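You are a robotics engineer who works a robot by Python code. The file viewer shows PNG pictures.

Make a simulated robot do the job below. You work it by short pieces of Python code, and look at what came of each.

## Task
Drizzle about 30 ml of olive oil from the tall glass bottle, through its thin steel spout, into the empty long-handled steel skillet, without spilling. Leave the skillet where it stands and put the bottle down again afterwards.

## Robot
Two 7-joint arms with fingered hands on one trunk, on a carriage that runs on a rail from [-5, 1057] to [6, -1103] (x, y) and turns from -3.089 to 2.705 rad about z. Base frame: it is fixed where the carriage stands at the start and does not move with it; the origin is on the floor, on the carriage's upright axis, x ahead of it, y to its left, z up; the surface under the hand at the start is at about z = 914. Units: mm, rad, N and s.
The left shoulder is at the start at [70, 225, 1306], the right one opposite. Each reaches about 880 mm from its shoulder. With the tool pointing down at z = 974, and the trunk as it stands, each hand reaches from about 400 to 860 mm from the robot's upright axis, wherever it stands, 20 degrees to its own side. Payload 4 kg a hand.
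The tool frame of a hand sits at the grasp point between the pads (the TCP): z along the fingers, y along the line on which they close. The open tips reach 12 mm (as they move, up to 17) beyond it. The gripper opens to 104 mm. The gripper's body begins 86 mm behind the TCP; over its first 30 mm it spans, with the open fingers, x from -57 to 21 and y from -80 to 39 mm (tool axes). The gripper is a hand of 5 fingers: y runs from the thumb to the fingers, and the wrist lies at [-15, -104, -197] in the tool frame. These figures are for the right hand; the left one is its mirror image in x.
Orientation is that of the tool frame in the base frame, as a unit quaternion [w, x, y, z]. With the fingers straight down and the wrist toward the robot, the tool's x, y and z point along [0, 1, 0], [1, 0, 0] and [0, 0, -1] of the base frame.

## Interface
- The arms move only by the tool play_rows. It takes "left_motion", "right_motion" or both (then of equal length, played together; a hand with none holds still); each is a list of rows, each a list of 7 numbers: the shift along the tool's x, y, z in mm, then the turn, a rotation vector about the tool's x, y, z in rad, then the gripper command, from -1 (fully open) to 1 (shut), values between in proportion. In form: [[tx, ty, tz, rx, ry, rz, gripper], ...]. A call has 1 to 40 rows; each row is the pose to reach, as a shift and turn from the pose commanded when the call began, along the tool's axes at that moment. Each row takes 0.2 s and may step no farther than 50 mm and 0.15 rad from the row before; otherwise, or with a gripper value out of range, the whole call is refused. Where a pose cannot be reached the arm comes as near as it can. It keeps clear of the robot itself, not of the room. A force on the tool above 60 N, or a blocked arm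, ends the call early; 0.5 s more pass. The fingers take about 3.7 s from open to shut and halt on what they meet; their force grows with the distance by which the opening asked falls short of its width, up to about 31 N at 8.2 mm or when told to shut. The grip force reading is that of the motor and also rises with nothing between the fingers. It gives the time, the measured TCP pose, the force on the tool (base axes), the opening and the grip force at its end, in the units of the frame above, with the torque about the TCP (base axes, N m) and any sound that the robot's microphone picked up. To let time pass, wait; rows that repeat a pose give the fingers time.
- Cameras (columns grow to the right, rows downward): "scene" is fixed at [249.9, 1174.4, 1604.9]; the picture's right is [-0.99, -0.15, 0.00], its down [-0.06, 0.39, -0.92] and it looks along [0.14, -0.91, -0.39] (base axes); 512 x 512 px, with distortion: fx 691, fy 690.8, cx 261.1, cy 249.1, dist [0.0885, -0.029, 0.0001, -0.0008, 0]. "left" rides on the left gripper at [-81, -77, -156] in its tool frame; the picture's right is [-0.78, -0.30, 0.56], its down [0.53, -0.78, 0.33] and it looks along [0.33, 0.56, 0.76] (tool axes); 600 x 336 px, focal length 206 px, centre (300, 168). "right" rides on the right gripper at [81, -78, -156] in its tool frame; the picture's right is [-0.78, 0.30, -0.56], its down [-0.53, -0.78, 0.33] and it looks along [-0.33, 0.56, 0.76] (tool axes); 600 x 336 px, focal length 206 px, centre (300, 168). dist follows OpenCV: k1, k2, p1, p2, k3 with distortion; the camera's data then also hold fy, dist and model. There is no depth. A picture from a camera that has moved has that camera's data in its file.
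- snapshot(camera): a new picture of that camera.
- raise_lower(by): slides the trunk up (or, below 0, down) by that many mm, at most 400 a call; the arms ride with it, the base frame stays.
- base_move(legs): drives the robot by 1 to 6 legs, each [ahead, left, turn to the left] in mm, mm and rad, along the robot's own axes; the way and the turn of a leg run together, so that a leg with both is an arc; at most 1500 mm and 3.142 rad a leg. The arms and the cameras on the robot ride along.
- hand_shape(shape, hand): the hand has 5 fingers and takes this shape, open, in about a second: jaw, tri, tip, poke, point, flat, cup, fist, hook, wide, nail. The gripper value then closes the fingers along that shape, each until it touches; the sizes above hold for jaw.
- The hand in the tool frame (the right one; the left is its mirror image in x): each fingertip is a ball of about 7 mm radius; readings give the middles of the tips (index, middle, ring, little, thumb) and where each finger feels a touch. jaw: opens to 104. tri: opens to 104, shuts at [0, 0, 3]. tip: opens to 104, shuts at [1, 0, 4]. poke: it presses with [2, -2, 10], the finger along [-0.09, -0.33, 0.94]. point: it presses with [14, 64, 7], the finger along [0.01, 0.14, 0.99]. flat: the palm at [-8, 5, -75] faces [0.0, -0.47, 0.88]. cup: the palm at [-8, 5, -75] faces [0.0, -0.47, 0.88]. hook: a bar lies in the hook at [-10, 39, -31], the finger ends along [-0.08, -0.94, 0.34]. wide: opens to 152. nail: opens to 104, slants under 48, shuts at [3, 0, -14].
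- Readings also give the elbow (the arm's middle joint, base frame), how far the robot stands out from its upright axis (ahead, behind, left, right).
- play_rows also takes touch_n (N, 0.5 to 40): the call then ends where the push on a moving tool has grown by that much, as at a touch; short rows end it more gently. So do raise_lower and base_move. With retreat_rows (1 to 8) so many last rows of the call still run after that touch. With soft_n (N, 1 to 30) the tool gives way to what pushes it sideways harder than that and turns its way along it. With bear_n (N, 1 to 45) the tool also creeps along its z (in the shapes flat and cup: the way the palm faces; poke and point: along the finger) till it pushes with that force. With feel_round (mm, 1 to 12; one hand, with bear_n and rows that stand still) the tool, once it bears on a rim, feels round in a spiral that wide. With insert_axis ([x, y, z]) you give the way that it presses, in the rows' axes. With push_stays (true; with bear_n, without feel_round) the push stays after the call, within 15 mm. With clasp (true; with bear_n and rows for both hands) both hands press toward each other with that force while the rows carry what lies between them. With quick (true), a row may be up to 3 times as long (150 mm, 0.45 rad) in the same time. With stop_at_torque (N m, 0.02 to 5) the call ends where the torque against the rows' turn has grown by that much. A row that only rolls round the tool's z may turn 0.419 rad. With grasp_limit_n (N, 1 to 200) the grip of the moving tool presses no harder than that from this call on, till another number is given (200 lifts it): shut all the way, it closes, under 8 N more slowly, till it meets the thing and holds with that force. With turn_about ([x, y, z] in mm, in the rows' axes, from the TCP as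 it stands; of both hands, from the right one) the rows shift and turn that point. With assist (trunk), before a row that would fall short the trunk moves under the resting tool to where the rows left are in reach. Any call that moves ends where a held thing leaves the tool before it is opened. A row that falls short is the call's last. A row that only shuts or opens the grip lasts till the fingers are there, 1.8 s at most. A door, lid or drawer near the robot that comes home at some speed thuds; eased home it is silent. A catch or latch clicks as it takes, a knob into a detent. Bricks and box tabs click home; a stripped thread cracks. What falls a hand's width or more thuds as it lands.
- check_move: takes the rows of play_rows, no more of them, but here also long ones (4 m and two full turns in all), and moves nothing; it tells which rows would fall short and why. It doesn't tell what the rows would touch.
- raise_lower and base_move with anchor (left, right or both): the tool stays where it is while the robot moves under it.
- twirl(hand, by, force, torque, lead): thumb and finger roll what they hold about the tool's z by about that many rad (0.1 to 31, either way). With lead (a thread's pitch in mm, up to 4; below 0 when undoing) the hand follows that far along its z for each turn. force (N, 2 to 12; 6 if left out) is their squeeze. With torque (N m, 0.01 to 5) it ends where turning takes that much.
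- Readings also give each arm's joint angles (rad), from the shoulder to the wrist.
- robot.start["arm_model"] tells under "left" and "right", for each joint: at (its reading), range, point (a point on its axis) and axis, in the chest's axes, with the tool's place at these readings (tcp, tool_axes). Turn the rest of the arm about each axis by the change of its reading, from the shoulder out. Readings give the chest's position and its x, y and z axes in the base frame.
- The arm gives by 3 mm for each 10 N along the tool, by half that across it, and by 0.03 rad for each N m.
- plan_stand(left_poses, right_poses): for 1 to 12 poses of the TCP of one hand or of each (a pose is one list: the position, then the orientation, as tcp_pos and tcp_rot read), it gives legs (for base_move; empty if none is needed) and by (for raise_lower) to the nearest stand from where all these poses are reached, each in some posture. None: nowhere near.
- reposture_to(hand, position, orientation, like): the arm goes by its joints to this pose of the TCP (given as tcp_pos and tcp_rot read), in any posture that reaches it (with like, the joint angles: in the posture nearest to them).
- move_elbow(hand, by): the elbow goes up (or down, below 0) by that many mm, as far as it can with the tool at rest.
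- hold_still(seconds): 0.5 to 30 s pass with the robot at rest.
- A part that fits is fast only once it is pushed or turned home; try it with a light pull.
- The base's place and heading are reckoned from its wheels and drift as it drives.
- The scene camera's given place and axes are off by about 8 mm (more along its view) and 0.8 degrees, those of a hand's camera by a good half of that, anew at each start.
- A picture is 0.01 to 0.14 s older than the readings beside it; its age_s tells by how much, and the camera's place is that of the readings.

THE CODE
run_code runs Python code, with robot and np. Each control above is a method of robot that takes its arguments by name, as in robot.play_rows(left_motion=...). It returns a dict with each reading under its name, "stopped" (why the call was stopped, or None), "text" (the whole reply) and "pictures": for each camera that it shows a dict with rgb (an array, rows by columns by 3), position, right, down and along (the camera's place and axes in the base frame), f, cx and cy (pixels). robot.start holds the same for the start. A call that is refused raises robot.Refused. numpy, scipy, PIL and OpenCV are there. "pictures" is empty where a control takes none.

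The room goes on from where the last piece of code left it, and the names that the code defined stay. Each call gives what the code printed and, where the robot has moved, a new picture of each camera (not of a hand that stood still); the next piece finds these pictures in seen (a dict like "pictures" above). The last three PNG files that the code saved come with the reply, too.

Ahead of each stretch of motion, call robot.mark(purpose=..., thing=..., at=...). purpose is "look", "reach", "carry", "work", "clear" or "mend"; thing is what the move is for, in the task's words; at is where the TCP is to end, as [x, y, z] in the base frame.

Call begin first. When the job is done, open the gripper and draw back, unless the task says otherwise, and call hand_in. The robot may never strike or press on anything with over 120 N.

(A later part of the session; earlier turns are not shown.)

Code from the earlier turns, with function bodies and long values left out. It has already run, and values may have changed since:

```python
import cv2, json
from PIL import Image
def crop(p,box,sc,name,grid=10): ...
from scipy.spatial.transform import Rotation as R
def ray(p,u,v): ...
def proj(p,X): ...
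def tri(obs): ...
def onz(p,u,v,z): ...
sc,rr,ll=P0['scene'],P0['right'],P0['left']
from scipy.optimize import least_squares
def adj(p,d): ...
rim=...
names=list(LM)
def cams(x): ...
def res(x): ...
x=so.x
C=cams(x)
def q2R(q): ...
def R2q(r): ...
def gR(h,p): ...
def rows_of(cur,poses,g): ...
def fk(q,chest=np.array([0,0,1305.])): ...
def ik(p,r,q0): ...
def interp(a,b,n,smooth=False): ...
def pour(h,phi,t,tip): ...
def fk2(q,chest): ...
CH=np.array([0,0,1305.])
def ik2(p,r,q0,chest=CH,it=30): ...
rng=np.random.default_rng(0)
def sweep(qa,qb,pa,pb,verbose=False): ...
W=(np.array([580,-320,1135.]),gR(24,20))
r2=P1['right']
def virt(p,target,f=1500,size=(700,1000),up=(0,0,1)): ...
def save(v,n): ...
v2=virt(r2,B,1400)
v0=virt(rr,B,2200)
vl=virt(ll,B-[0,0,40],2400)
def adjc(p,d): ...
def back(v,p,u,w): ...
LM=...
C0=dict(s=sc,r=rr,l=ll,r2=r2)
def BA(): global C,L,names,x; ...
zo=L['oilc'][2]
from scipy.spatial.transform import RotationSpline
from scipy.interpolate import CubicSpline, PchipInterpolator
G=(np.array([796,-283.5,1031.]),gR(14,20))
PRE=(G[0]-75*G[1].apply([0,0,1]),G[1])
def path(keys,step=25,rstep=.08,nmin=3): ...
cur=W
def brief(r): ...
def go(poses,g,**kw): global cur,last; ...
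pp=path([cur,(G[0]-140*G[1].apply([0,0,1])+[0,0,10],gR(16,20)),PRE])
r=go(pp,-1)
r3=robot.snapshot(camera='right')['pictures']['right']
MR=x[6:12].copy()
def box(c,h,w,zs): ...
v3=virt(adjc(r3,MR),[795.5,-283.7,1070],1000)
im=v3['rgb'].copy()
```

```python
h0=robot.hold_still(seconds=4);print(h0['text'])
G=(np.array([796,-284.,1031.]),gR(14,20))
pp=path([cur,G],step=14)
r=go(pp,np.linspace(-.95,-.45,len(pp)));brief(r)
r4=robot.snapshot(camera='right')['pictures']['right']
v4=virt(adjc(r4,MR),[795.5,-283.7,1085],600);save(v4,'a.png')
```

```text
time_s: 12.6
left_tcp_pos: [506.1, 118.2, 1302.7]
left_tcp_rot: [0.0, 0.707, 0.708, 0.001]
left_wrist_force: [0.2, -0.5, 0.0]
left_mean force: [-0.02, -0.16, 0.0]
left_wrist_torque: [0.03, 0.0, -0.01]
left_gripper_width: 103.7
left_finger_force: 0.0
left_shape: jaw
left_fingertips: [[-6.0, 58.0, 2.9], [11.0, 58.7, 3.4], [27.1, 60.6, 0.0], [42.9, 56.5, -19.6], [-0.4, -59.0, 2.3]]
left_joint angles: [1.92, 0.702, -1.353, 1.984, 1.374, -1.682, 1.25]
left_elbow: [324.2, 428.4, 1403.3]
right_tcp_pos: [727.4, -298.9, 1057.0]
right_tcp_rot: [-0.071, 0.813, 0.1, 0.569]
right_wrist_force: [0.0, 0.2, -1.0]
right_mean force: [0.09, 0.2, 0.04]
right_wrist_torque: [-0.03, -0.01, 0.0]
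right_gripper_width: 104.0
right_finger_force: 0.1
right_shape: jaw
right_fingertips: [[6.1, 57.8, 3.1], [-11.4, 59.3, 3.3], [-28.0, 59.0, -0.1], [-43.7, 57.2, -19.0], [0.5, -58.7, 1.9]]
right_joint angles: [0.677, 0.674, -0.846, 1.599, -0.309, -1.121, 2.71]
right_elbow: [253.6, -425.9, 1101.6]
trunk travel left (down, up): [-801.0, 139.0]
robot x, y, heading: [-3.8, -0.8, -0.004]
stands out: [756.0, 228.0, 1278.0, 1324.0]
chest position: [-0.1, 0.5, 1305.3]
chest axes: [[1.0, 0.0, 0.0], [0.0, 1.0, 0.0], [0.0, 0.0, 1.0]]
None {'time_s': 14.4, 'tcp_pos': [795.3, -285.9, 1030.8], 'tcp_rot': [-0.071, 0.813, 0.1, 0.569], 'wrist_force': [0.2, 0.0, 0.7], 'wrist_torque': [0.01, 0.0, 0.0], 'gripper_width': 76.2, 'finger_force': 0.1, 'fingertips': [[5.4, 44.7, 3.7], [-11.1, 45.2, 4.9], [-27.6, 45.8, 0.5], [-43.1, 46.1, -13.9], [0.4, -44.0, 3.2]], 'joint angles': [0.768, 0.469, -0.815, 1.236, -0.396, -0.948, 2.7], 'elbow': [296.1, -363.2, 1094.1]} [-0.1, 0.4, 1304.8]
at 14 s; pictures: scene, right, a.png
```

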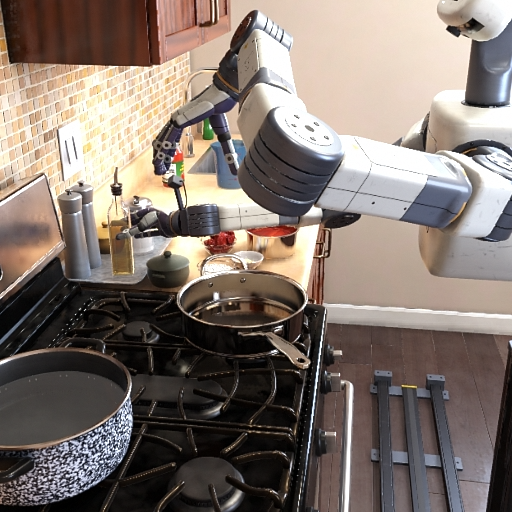

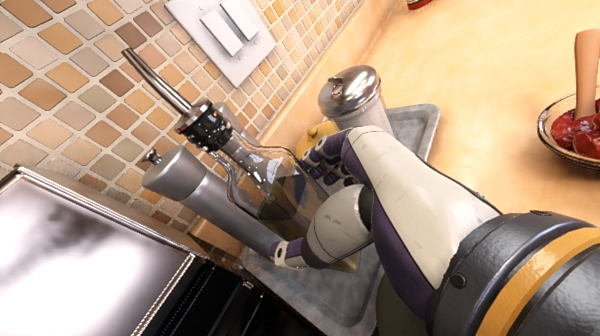

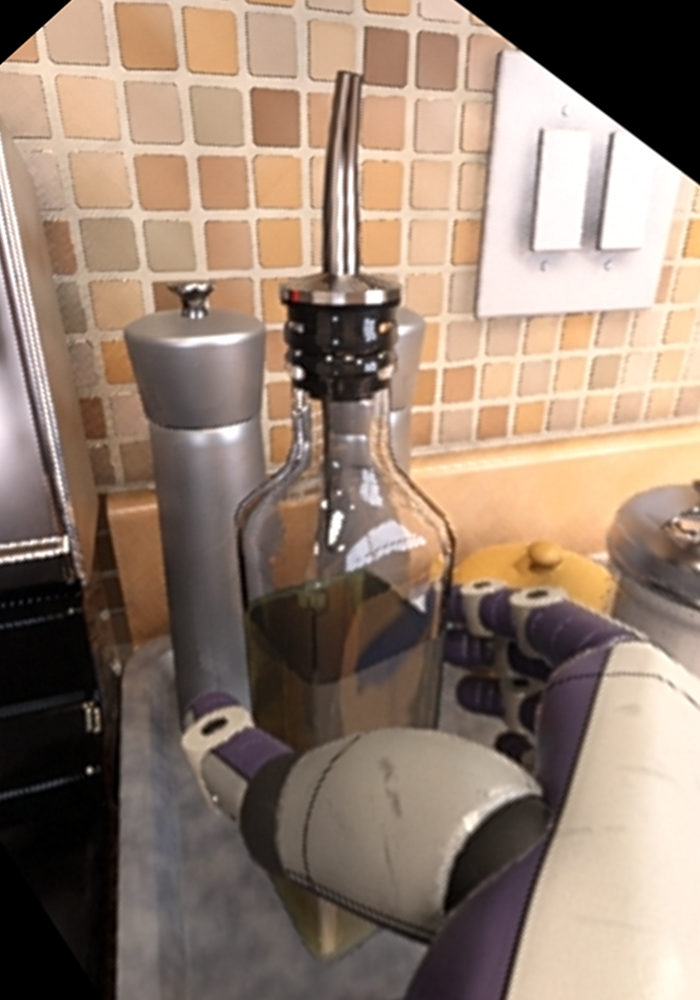

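```python
C0['r3']=r3;C0['r4']=r4
a3,a4=adjc(r3,MR),adjc(r4,MR)
b3=lambda u,w:('r3',*back(v3,a3,u,w));b4=lambda u,w:('r4',*back(v4,a4,u,w))
LM['tip']+=[b4(349,72)];LM['m1']+=[b3(207,172),b4(191,290)];LM['m2']+=[b3(428,165)];LM['stopper']+=[b3(343,262),b4(341,340)]
LM['sw1']+=[b4(502,50)];LM['sw2']+=[b4(480,317)];LM['oilc']+=[b3(292,648),b4(330,682)];LM['knob']+=[('r3',357,292)]
LM['t1']+=[b4(440,58)];LM['t2']+=[b4(386,56)]
BA()
zo=L['oilc'][2]
print([onz(C['r4'],*b4(*p)[1:],zo) for p in[(330,682),(430,632),(362,571),(248,606)]])
print([onz(C['r3'],*b3(*p)[1:],zo) for p in[(292,648),(450,613),(390,538),(232,565)]])
print([onz(C['r4'],*b4(325,960)[1:],z) for z in (916,920,924)])
r4b=robot.snapshot(camera='right')['pictures']['right']
vo=virt(adjc(r4b,x[6:12]),[795.5,-283,1052],1500,size=(900,800));save(vo,'a.png')
s4=robot.snapshot(camera='scene')['pictures']['scene'];crop(s4,(80,150,240,300),6,'b.png')
```

```text
[[ 3.379 -3.584 -2.468  0.013  0.005 -0.006]
 [ 6.645  1.039  1.57  -0.012 -0.005  0.001]
 [ 5.169 -1.081  3.046  0.002  0.002  0.002]] rim [ 456.185   -4.25  1018.657  126.551] 37.852663122879044
tip [ 796.4 -286.7 1178.8] [1.2, 0.1, 0.5, 0.3]
knob [ 677.2 -263.2  985.3] [0.9, 0.3, 0.5, 0.6]
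m1 [ 900.7 -258.3 1126.4] [0.1, 1.5, 0.4, 0.3, 0.7]
m2 [ 900.6 -325.6 1126.5] [0.1, 0.7, 0.4, 0.1]
stopper [ 798.4 -285.4 1125.4] [0.3, 1.3, 0.5, 0.7, 1.1]
burner [673.3 -14.9 925.3] [0.1, 0.2, 0.2]
riv1 [538.8 -90.2 997.8] [0.1, 0.3, 0.2]
riv2 [ 474.4 -118.5  999.6] [1.0, 0.3]
sw1 [ 991.1 -430.8 1225.5] [0.8, 0.8, 0.2, 0.9]
sw2 [ 989.5 -430.6 1095.1] [0.4, 0.8, 0.5, 0.7]
sw3 [ 991.3 -558.7 1224.7] [0.3, 0.1, 0.3]
sw4 [ 989.2 -559.6 1098. ] [0.3, 0.2]
t1 [ 994.3 -396.6 1220.4] [0.5, 0.3, 1.2, 0.3]
t2 [ 993.8 -368.5 1219.7] [0.6, 0.6, 0.3, 0.5]
t3 [ 993.8 -619.2 1137.3] [0.5, 0.4, 0.1]
t4 [ 976.1 -393.7 1062.1] [0.6, 0.4]
t5 [ 992.  -452.7 1275.7] [0.2, 0.2]
t6 [ 980.3 -208.9 1059.1] [0.2, 0.1]
oilc [ 772.  -271.9 1046. ] [0.4, 0.3, 0.0, 0.5, 2.1, 2.0]
[array([ 771.4, -273.4, 1046. ]), array([ 781.9, -305.9, 1046. ]), array([ 817.7, -297.6, 1046. ]), array([ 809.9, -258.5, 1046. ])]
[array([ 771.3, -269.9, 1046. ]), array([ 779.6, -307.8, 1046. ]), array([ 816.1, -300.1, 1046. ]), array([ 808.4, -258. , 1046. ])]
[array([ 773.9, -270.1,  916. ]), array([ 771.9, -269.7,  920. ]), array([ 770. , -269.2,  924. ])]
at 14 s; pictures: a.png, b.png
```

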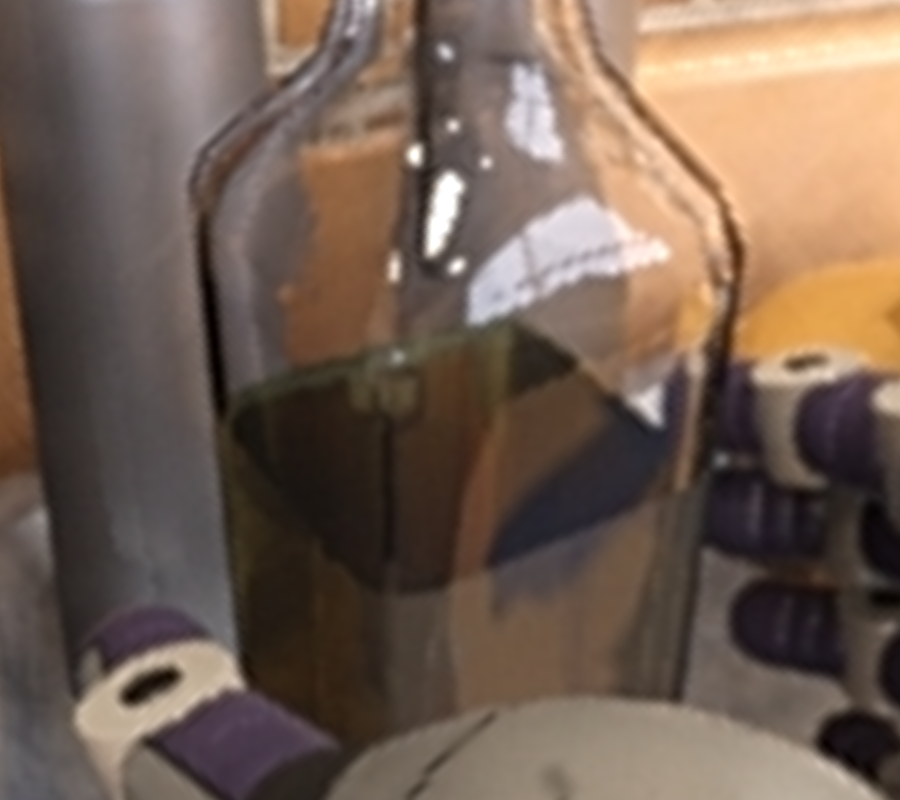

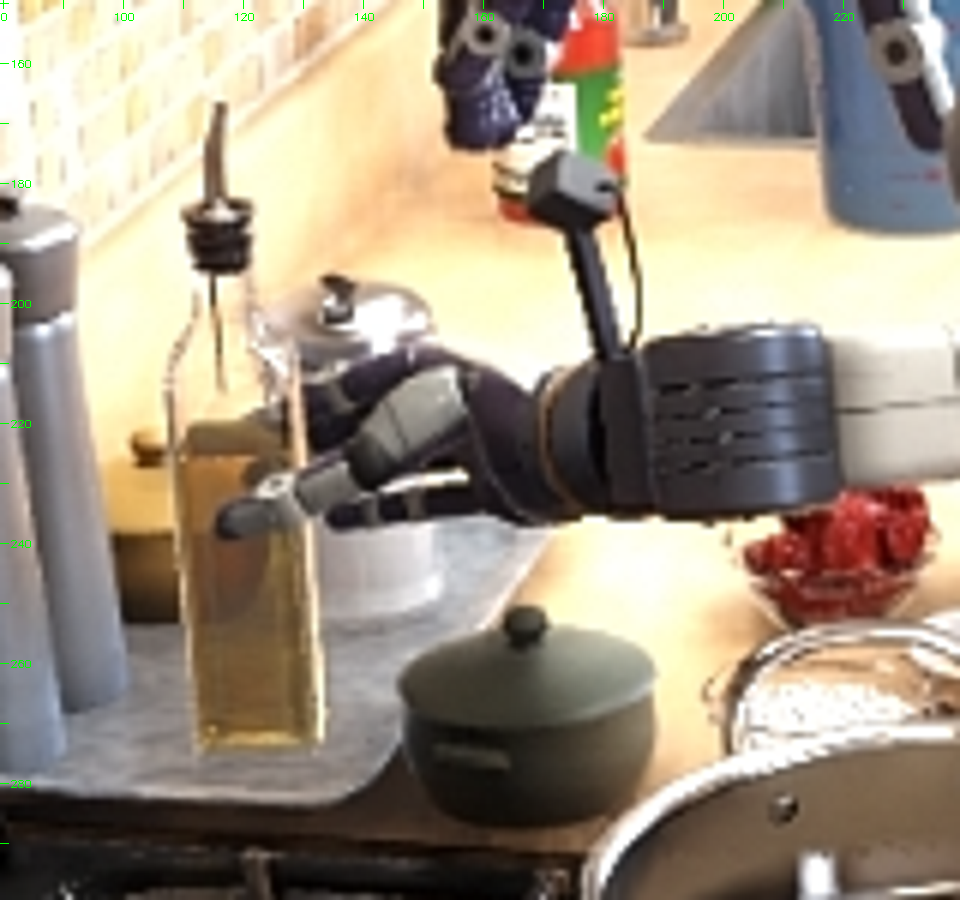

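```python
G=(np.array([795.7,-282.8,1031.]),gR(14,20))
r=go([G]*10,[-.34,-.23,-.12,-.04,.03,.1,.17,.3,1,1]);print(r['text'])
r5=robot.snapshot(camera='right')['pictures']['right']
MR=x[6:12].copy()
v5=virt(adjc(r5,MR),[795.5,-283.7,1085],600);save(v5,'a.png')
```

```text
time_s: 17.1
left_tcp_pos: [506.2, 118.3, 1302.7]
left_tcp_rot: [0.0, 0.707, 0.708, 0.001]
left_wrist_force: [-0.1, -0.3, 0.7]
left_mean force: [-0.09, -0.07, -0.05]
left_wrist_torque: [0.01, -0.02, 0.04]
left_gripper_width: 103.7
left_finger_force: 0.1
left_shape: jaw
left_fingertips: [[-6.0, 58.0, 2.9], [11.0, 58.7, 3.4], [27.1, 60.6, 0.0], [42.9, 56.5, -19.6], [-0.4, -59.0, 2.3]]
left_joint angles: [1.92, 0.7, -1.351, 1.984, 1.374, -1.682, 1.248]
left_elbow: [324.2, 428.4, 1403.3]
right_tcp_pos: [796.3, -283.2, 1031.5]
right_tcp_rot: [-0.071, 0.813, 0.1, 0.569]
right_wrist_force: [-0.2, 0.3, -0.4]
right_mean force: [0.23, 0.16, 0.0]
right_wrist_torque: [-0.03, -0.05, -0.01]
right_gripper_width: 39.9
right_finger_force: 31.2
right_shape: jaw
right_fingertips: [[7.7, 30.4, 4.4], [-10.8, 30.9, 3.3], [-28.4, 30.1, -0.4], [-42.3, 26.3, -12.5], [0.3, -27.2, 3.3]]
right_touch: [[6.8, 26.6, 4.4], [-11.1, 27.4, 3.4], [-29.4, 26.6, 0.7], -, [0.0, -22.0, 2.6]]
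right_joint angles: [0.768, 0.466, -0.815, 1.239, -0.398, -0.953, 2.698]
right_elbow: [294.9, -367.2, 1093.4]
right joints allow a turn about the tool's z of: [3.491, -1.222]
trunk travel left (down, up): [-801.0, 139.0]
robot x, y, heading: [-3.8, -0.8, -0.004]
stands out: [820.0, 228.0, 1278.0, 1324.0]
chest position: [0.0, 0.5, 1304.8]
chest axes: [[1.0, 0.0, -0.0001], [0.0, 1.0, 0.0], [0.0001, 0.0, 1.0]]
at 17 s; pictures: scene, right, a.png
```

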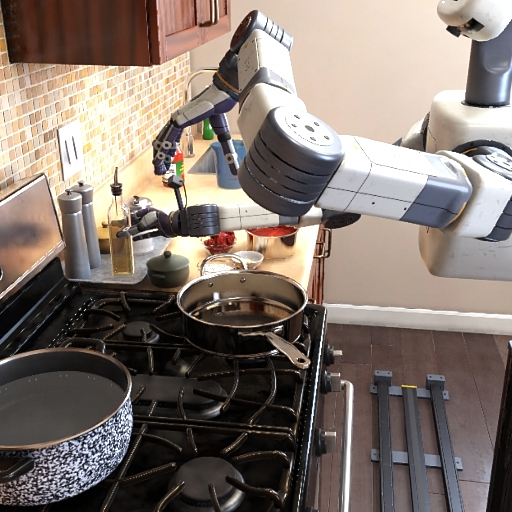

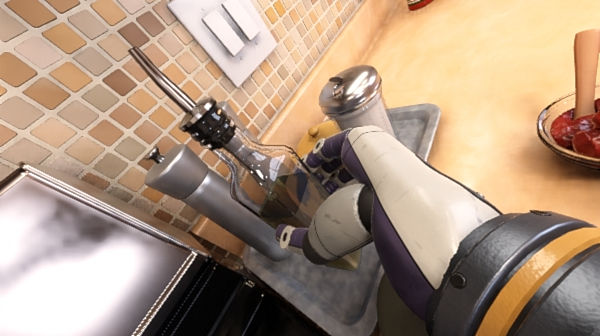

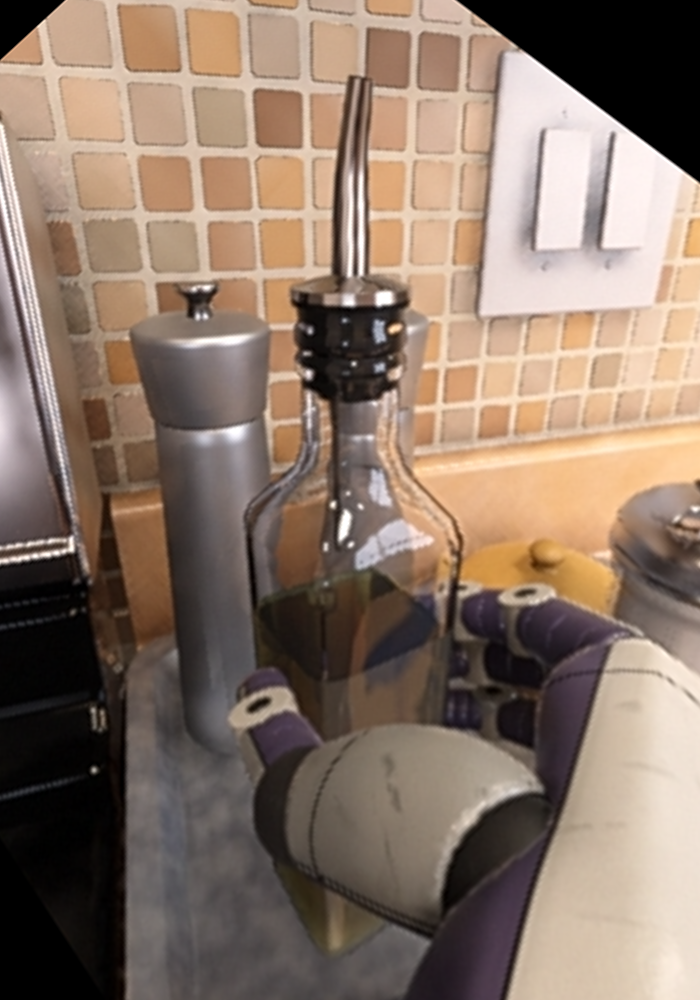

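```python
RB=G[1].inv()*R.from_euler('z',14,degrees=True)   # bottle axes in the tool frame
OB=np.array([0,2.3,0.])
tipT=OB+RB.apply([-4.5,0,149.])
SK=np.array([456,-3.])
UP1=(G[0]+[0,0,40],G[1]);UP2=(G[0]+[-25,4,108],gR(16,20))
for h in (45,55,65):
    seq=[UP1,UP2,pour(h,58,70,[462,-20,1160]),pour(h,58,95,[462,-15,1085]),pour(h,58,135,[460,-10,1068])]
    allp=[];a=cur;q=np.array(last['right_joint angles'])
    for b in seq:
        for p in interp(a,b,7): allp.append(p);q,e=ik2(*p,q)
        a=b;pts=fk2(q,CH)[2];print(h,b[0].round(),q.round(2),pts[3].round(),pts[5].round(),(b[0]+b[1].apply([81,-78,-156])).round())
    print(robot.check_move(right_motion=rows_of(cur,allp,1))['text'])
robot.mark(purpose='carry',thing='tall glass bottle of olive oil',at=pour(55,58,70,[462,-20,1160])[0].tolist())
r=go(path([cur,UP1,UP2],step=16),1);brief(r)
r6=robot.snapshot(camera='right')['pictures']['right']
Image.fromarray(np.r_[r5['rgb'][20:290,100:400],r6['rgb'][20:290,100:400]]).resize((600,1080),Image.BICUBIC).save('a.png')
```

```text
45 [ 796. -283. 1071.] [ 0.81  0.49 -0.8   1.32 -0.32 -1.02  2.61] [ 301. -373. 1103.] [ 586. -228. 1124.] [ 661. -236. 1200.]
45 [ 771. -279. 1139.] [ 0.84  0.58 -0.77  1.54 -0.18 -1.14  2.48] [ 296. -400. 1120.] [ 559. -231. 1192.] [ 635. -237. 1268.]
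45 [ 496. -154. 1105.] [ 0.65  0.87 -1.33  2.41 -0.75 -1.51  1.64] [ 215. -473. 1123.] [ 274. -158. 1135.] [ 330.  -67. 1146.]
45 [ 498. -159. 1094.] [ 0.69  0.86 -1.47  2.33 -0.94 -1.5   1.34] [ 222. -471. 1125.] [ 274. -155. 1101.] [ 331.  -66. 1079.]
45 [ 487. -115. 1170.] [ 0.89  0.74 -1.58  2.4  -0.97 -1.53  0.56] [ 275. -439. 1137.] [ 265. -118. 1141.] [ 328.  -60. 1077.]
every row is in reach
right fingertips at the last pose, as now bent (base frame): [[504.0, -91.0, 1183.0], [500.0, -101.0, 1197.0], [494.0, -110.0, 1211.0], [480.0, -116.0, 1221.0], [479.0, -135.0, 1154.0]]
55 [ 796. -283. 1071.] [ 0.81  0.49 -0.8   1.32 -0.32 -1.02  2.61] [ 301. -373. 1103.] [ 586. -228. 1124.] [ 661. -236. 1200.]
55 [ 771. -279. 1139.] [ 0.84  0.58 -0.77  1.54 -0.18 -1.14  2.48] [ 296. -400. 1120.] [ 559. -231. 1192.] [ 635. -237. 1268.]
55 [ 519. -147. 1105.] [ 0.67  0.97 -1.27  2.36 -0.68 -1.21  1.72] [ 204. -494. 1145.] [ 301. -189. 1135.] [ 340.  -89. 1146.]
55 [ 523. -151. 1094.] [ 0.69  0.95 -1.39  2.29 -0.92 -1.21  1.45] [ 209. -490. 1142.] [ 302. -186. 1101.] [ 341.  -88. 1079.]
55 [ 505. -109. 1170.] [ 0.86  0.86 -1.51  2.38 -0.95 -1.24  0.69] [ 251. -469. 1152.] [ 287. -151. 1141.] [ 339.  -82. 1077.]
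every row is in reach
right fingertips at the last pose, as now bent (base frame): [[517.0, -82.0, 1183.0], [515.0, -93.0, 1197.0], [511.0, -102.0, 1211.0], [498.0, -111.0, 1221.0], [501.0, -130.0, 1154.0]]
65 [ 796. -283. 1071.] [ 0.81  0.49 -0.8   1.32 -0.32 -1.02  2.61] [ 301. -373. 1103.] [ 586. -228. 1124.] [ 661. -236. 1200.]
65 [ 771. -279. 1139.] [ 0.84  0.58 -0.77  1.54 -0.18 -1.14  2.48] [ 296. -400. 1120.] [ 559. -231. 1192.] [ 635. -237. 1268.]
65 [ 540. -135. 1105.] [ 0.71  1.02 -1.24  2.28 -0.65 -0.92  1.79] [ 200. -505. 1162.] [ 333. -214. 1135.] [ 354. -109. 1146.]
65 [ 545. -138. 1094.] [ 0.7   0.99 -1.33  2.21 -0.93 -0.93  1.57] [ 204. -499. 1154.] [ 334. -211. 1101.] [ 356. -108. 1079.]
65 [ 521. -100. 1170.] [ 0.86  0.94 -1.44  2.33 -0.98 -0.96  0.86] [ 236. -488. 1167.] [ 314. -179. 1141.] [ 353. -102. 1077.]
every row is in reach
right fingertips at the last pose, as now bent (base frame): [[529.0, -71.0, 1183.0], [529.0, -82.0, 1197.0], [526.0, -92.0, 1211.0], [515.0, -103.0, 1221.0], [521.0, -121.0, 1154.0]]
None {'time_s': 20.1, 'tcp_pos': [770.3, -279.9, 1139.3], 'tcp_rot': [-0.079, 0.813, 0.112, 0.567], 'wrist_force': [-0.7, -0.3, -4.7], 'wrist_torque': [-0.01, 0.02, 0.0], 'gripper_width': 39.5, 'finger_force': 30.6, 'fingertips': [[6.6, 29.9, 4.2], [-10.8, 30.9, 3.3], [-28.4, 30.1, -0.4], [-42.3, 26.3, -12.5], [0.3, -27.2, 3.3]], 'touch': [[6.2, 25.9, 3.6], [-11.2, 26.9, 3.0], [-27.6, 27.0, 0.0], None, [-0.6, -21.4, 2.6]], 'joint angles': [0.841, 0.586, -0.777, 1.546, -0.175, -1.157, 2.487], 'elbow': [298.2, -396.8, 1124.8]} [1.1, 1.3, 1304.8]
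at 20 s; pictures: scene, right, a.png
```

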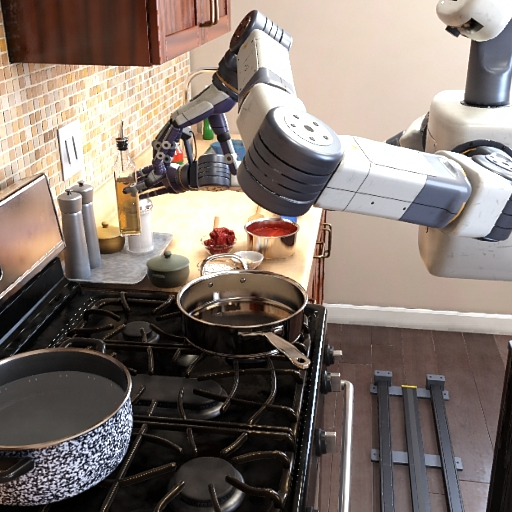

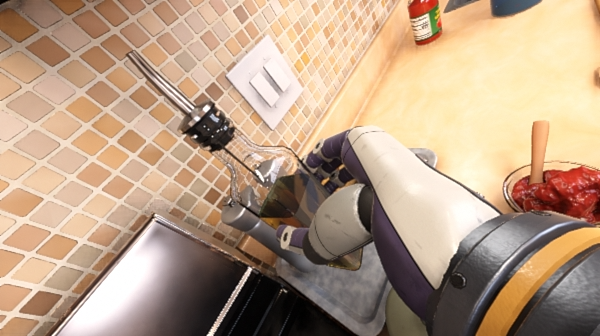

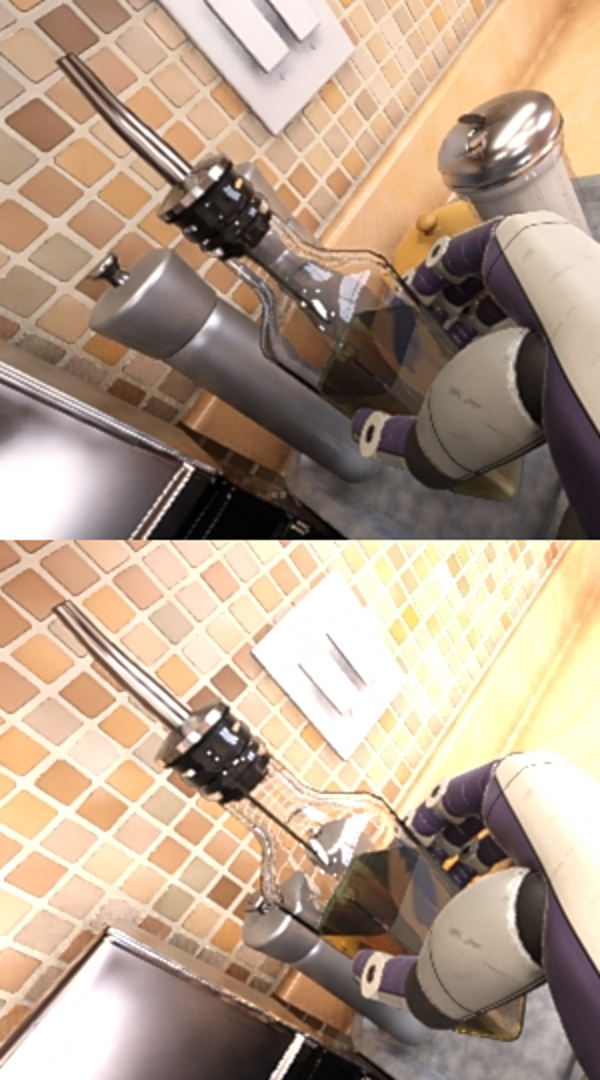

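```python
import time
def weigh(n=2,s=10):
    o=[]
    for i in range(n):
        h=robot.hold_still(seconds=s);o.append(h['right_mean force']+h['left_mean force'])
    o=np.array(o);print('t',h['time_s'],'Fz',o[:,2],'mean',o.mean(0));return o
t0=time.time();wU0=weigh(3,10);print(time.time()-t0)
U0={c:robot.snapshot(camera=c)['pictures'][c] for c in('right','scene')}
H,PHI=60,58
RDY=pour(H,PHI,62,[466,-22,1187])
MID=(np.array([665,-225,1152.]),pour(36,PHI,20,[0,0,0])[1])
pp=path([cur,MID,RDY],step=20,rstep=.075);print(len(pp),RDY[0])
cor=np.array([[i*24,j*24,-111] for i in(-1,1) for j in(-1,1)])
for p,rq in pp[::3]+[pp[-1]]:
    c=p+rq.apply(RB.apply(cor));print(p.round(),c[c[:,2].argmin()].round())
robot.mark(purpose='carry',thing='tall glass bottle of olive oil',at=RDY[0].tolist())
r=go(pp,1);brief(r)
wR0=weigh(3,10)
R0={c:robot.snapshot(camera=c)['pictures'][c] for c in('right','scene','left')}
crop(R0['left'],(360,60,600,336),4,'a.png');crop(R0['right'],(60,0,420,336),3,'b.png');crop(R0['scene'],(150,160,320,340),5,'c.png')
```

```text
t 50.1 Fz [-4.84 -4.98 -4.89] mean [ 0.013  0.033 -4.903  0.05  -0.037  0.03 ]
68.75395894050598
23 [ 529.101 -135.143 1113.221]
[ 764. -276. 1140.] [ 780. -248. 1029.]
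[ 735. -262. 1146.] [ 747. -243. 1032.]
[ 695. -242. 1151.] [ 704. -236. 1035.]
[ 654. -218. 1152.] [ 663. -230. 1037.]
[ 613. -194. 1147.] [ 630. -225. 1037.]
[ 578. -171. 1138.] [ 605. -219. 1036.]
[ 550. -152. 1126.] [ 587. -212. 1035.]
[ 533. -138. 1116.] [ 577. -206. 1032.]
[ 529. -135. 1113.] [ 575. -204. 1032.]
None {'time_s': 55.7, 'tcp_pos': [530.6, -135.3, 1113.9], 'tcp_rot': [0.175, 0.619, 0.646, 0.411], 'wrist_force': [0.2, -0.2, -4.9], 'wrist_torque': [0.1, 0.08, -0.01], 'gripper_width': 36.8, 'finger_force': 31.1, 'fingertips': [[5.2, 30.0, 4.5], [-10.9, 30.3, 3.4], [-27.7, 30.2, 0.0], [-42.3, 26.3, -12.5], [0.6, -27.2, 3.7]], 'touch': [[4.9, 26.6, 4.3], [-11.4, 25.3, 4.7], [-27.3, 25.1, -0.5], None, [0.6, -22.4, 2.7]], 'joint angles': [0.667, 0.99, -1.183, 2.344, -0.553, -1.059, 1.805], 'elbow': [201.8, -497.8, 1152.6]} [0.2, 0.0, 1303.9]
t 85.7 Fz [-4.88 -4.9  -4.93] mean [ 0.02   0.017 -4.903 -0.077  0.017 -0.013]
at 86 s; pictures: scene, right, a.png, b.png, c.png
```

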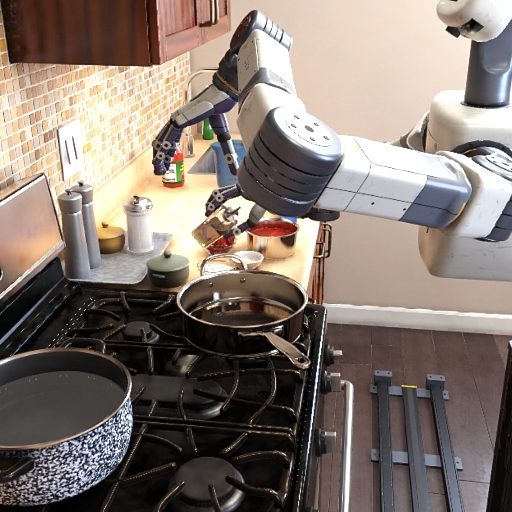

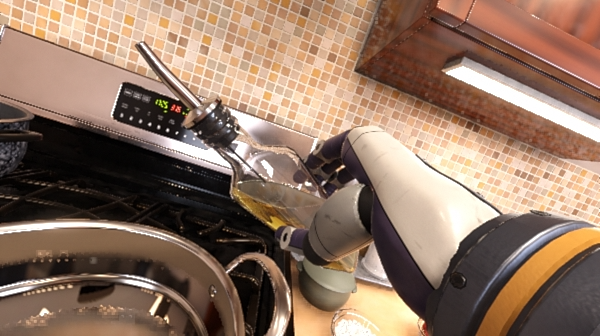

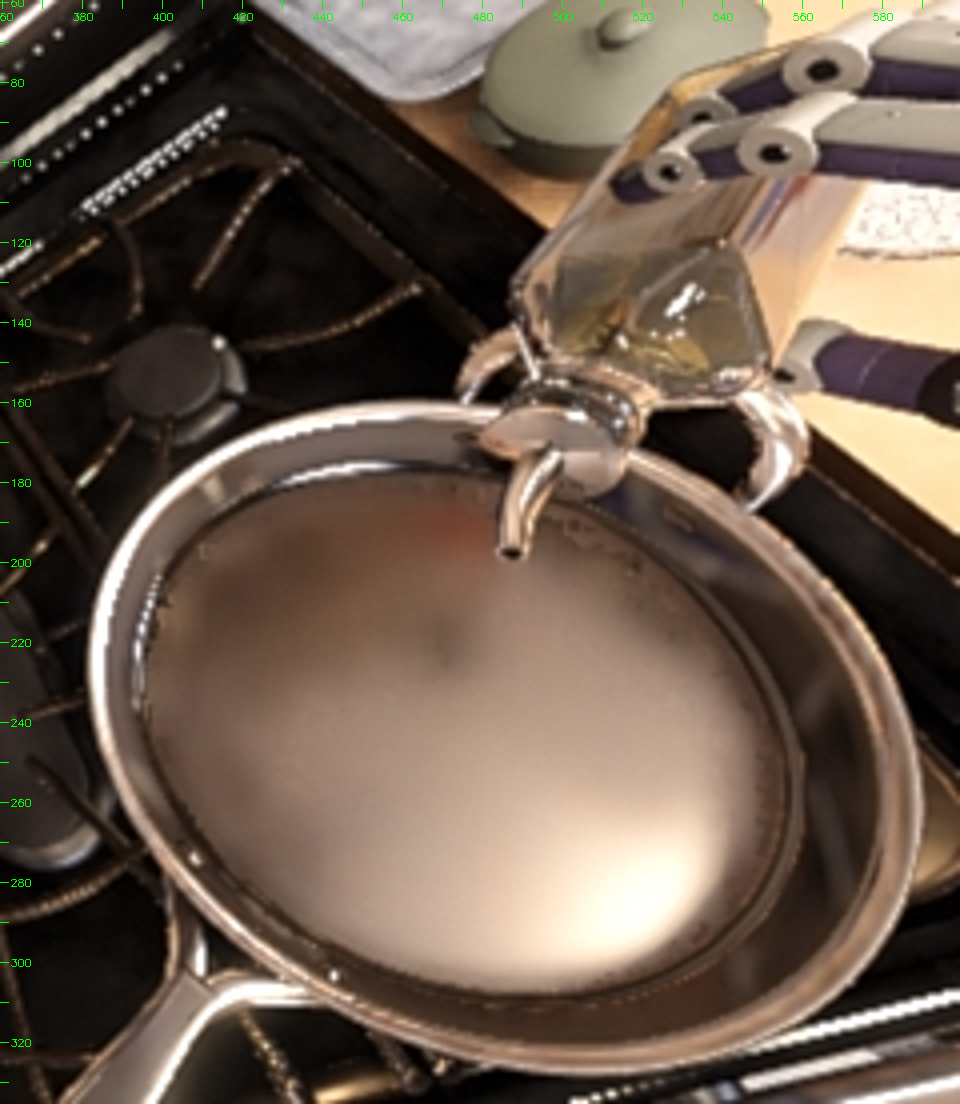

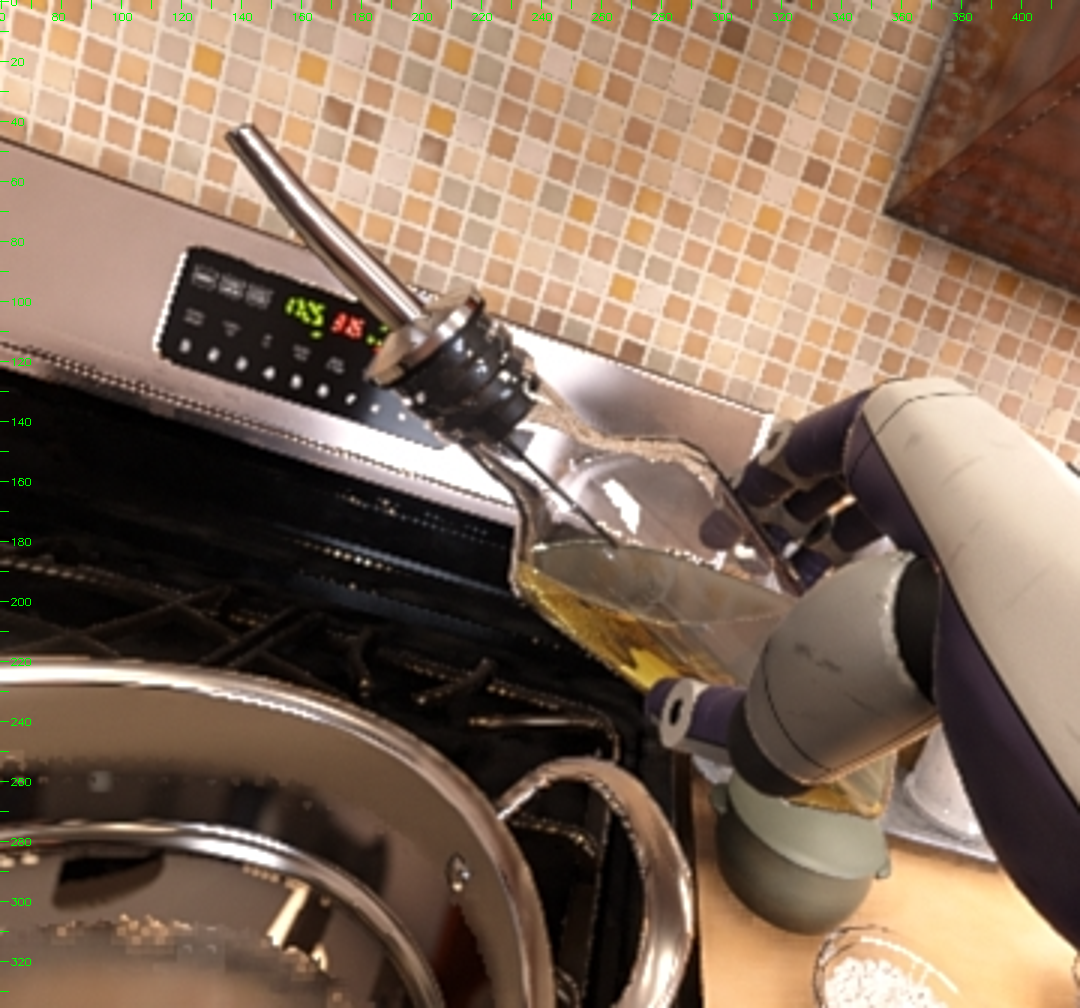

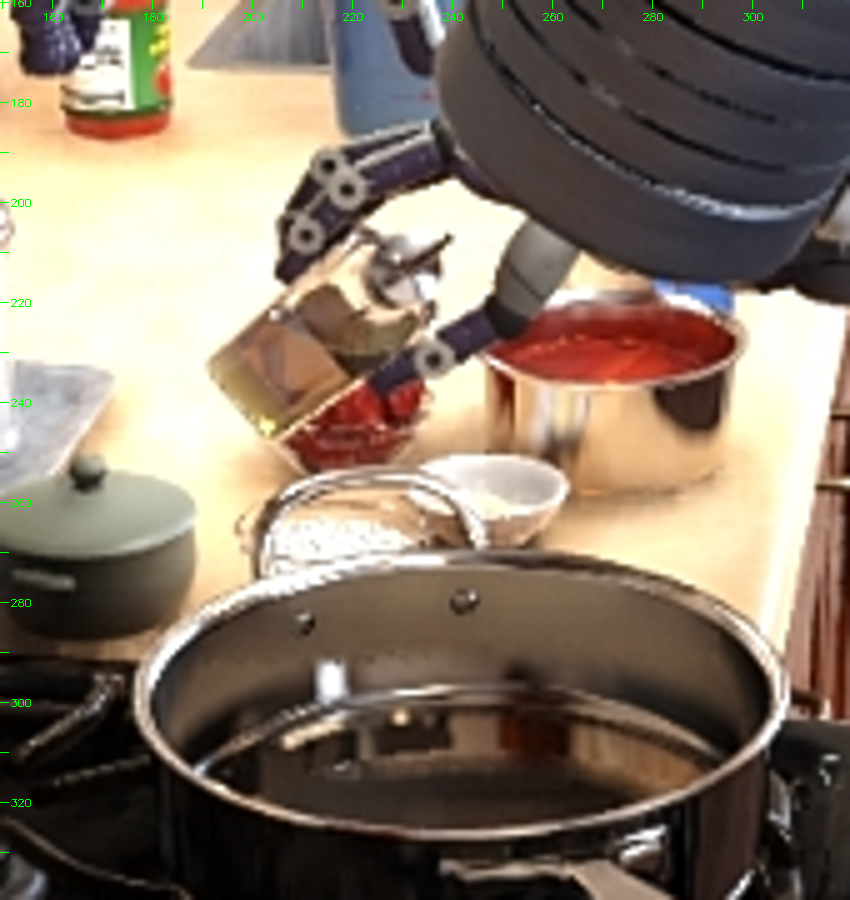

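```python
MS,ML=x[0:6].copy(),x[12:18].copy()
def cal(D): return {k:adjc(p,dict(right=MR,left=ML,scene=MS)[k]) for k,p in D.items()}
K=cal(R0)
tp=tri([(K['right'],139.5,43),(K['left'],487,197.5),(K['scene'],239,207)]);print('tip',tp)
st=tri([(K['right'],202,112),(K['left'],496,169),(K['scene'],230.5,213.5)]);print('disc',st)
Pm,Rm_=np.array(last['right_tcp_pos']),q2R(last['right_tcp_rot'])
print('nominal tip',Pm+Rm_.apply(tipT),proj(K['right'],Pm+Rm_.apply(tipT)),proj(K['left'],Pm+Rm_.apply(tipT)))
print('tip in bottle frame',RB.inv().apply(Rm_.inv().apply(tp[0]-Pm)-OB),RB.inv().apply(Rm_.inv().apply(st[0]-Pm)-OB))
# volume model (bottle frame, origin at grip height)
g=np.mgrid[-22:22:45j,-22:22:45j,-107:88:196j].reshape(3,-1).T+rng.uniform(-.5,.5,(45*45*196,3))
def prof(s): return np.interp(s,[-110,42,50,62,70,90],[21,21,19,12,9.5,9.5]),np.interp(s,[-110,42,50,62,70,90],[5,5,8,11,9.5,9.5])
def inside(g):
    a,rc=prof(g[:,2]);qx=np.abs(g[:,:2])-(a-rc)[:,None]
    return (np.linalg.norm(np.maximum(qx,0),axis=1)<rc)&(g[:,2]>-106)
VOX=g[inside(g)];V0=(VOX[:,2]<15).sum();print(len(VOX)/1e3,V0/1e3)
for t in (62,75,80,85,88,90,92,95,100,110):
    rb=pour(H,PHI,t,[0,0,0])[1]*RB;z=np.sort(rb.apply(VOX)[:,2])
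    print(t,'level-tip',(z[[V0,V0-30000]]-rb.apply([-4.5,0,149])[2]).round(1),'level-neck',(z[[V0,V0-30000]]-rb.apply([0,0,100])[2]).round(1))
```

```text
tip (array([ 465.3,  -26.6, 1190. ]), [1.3, 1.4, 1.3])
disc (array([ 488.2,  -55.4, 1166.9]), [0.7, 1.2, 1.0])
nominal tip [ 467.67   -22.227 1187.932] [[130.627  42.832]] [[480.938 196.881]]
tip in bottle frame [ -9.668  -0.447 147.547] [ -2.195  -1.195 104.756]
289.436 210.842
62 level-tip [-64.7 -73.1] level-neck [-39.6 -48. ]
75 level-tip [-35.2 -40.7] level-neck [-20.3 -25.7]
80 level-tip [-22.4 -26.9] level-neck [-11.6 -16. ]
85 level-tip [ -8.9 -12.7] level-neck [-2.2 -6. ]
88 level-tip [-0.4 -4. ] level-neck [3.7 0.1]
90 level-tip [5.5 1.8] level-neck [7.8 4.2]
92 level-tip [11.5  7.7] level-neck [12.2  8.4]
95 level-tip [20.8 16.8] level-neck [18.9 14.9]
100 level-tip [36.8 32.2] level-neck [30.6 26.1]
110 level-tip [70.  63.7] level-neck [55.4 49.2]
at 86 s; pictures: none, as the robot has not moved
```

```python
print(list(last['pictures']))
def PP(t):
    z=np.interp(t,[62,85,100,120,135],[1113.2,1104,1102,1138,1168])
    s=np.clip((t-62)/25,0,1);p,rq=pour(H,PHI,t,[466+14*s,-22-6*s,0]);p[2]=z;return (p,rq)
def tilt(a,b,n):
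    s=np.arange(1,n+1)/n;s=.3*s+.7*s*s*(3-2*s);return [PP(a+(b-a)*v) for v in s]
robot.mark(purpose='work',thing='pour olive oil into the steel skillet',at=PP(100)[0].tolist())
dn=tilt(62,100,9);upp=tilt(100,62,8)
ra=go(dn,1);ta=ra['time_s']
sa=robot.snapshot(camera='right');sb=robot.snapshot(camera='left')
el=(sb.get('time_s') or ta+.6)-ta
nh=int(max(0,round((1.2-el)/.2)))
rb_=go([PP(100)]*nh+upp,1)
print(ta,sa.get('time_s'),sb.get('time_s'),nh,rb_['time_s']);brief(ra);brief(rb_)
wR1=weigh(2,10)
R1={c:robot.snapshot(camera=c)['pictures'][c] for c in('right','scene','left')}
Image.fromarray(np.r_[sa['pictures']['right']['rgb'],sb['pictures']['left']['rgb']]).resize((1200,1344),Image.BICUBIC).save('a.png')
crop(R1['right'],(60,0,420,336),3,'b.png');crop(R1['left'],(360,60,600,336),4,'c.png')
```

```text
[]
87.7 None None 3 90.8
None {'time_s': 87.7, 'tcp_pos': [551.0, -158.0, 1101.1], 'tcp_rot': [0.441, 0.473, 0.703, 0.297], 'wrist_force': [0.8, -0.2, -4.1], 'wrist_torque': [0.04, 0.07, 0.02], 'gripper_width': 36.8, 'finger_force': 30.8, 'fingertips': [[5.5, 29.0, 3.4], [-10.9, 30.3, 3.4], [-27.7, 30.2, 0.0], [-42.3, 26.3, -12.5], [-0.5, -27.8, 2.9]], 'touch': [[6.0, 25.0, 3.7], [-10.8, 24.5, 3.9], [-27.1, 25.5, 0.5], None, [-0.9, -23.7, 2.7]], 'joint angles': [0.688, 0.991, -1.3, 2.213, -0.922, -0.995, 1.454], 'elbow': [203.4, -499.8, 1155.4]} [1.3, 0.6, 1304.6]
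None {'time_s': 90.8, 'tcp_pos': [529.9, -135.6, 1112.5], 'tcp_rot': [0.175, 0.62, 0.645, 0.411], 'wrist_force': [-0.5, 0.7, -5.5], 'wrist_torque': [0.08, 0.08, 0.04], 'gripper_width': 36.8, 'finger_force': 30.8, 'fingertips': [[5.5, 29.0, 3.4], [-10.9, 30.3, 3.4], [-27.7, 30.2, 0.0], [-42.3, 26.3, -12.5], [-0.5, -27.8, 2.9]], 'touch': [[6.5, 26.5, 4.5], [-10.7, 24.6, 4.2], [-27.1, 24.8, -0.5], None, [-0.1, -23.3, 3.1]], 'joint angles': [0.646, 0.983, -1.166, 2.339, -0.56, -1.054, 1.794], 'elbow': [197.3, -498.4, 1146.7]} [-0.0, 0.5, 1305.5]
t 110.8 Fz [-4.8  -4.91] mean [-0.01   0.005 -4.855  0.06  -0.015 -0.01 ]
at 111 s; pictures: scene, a.png, b.png, c.png
```

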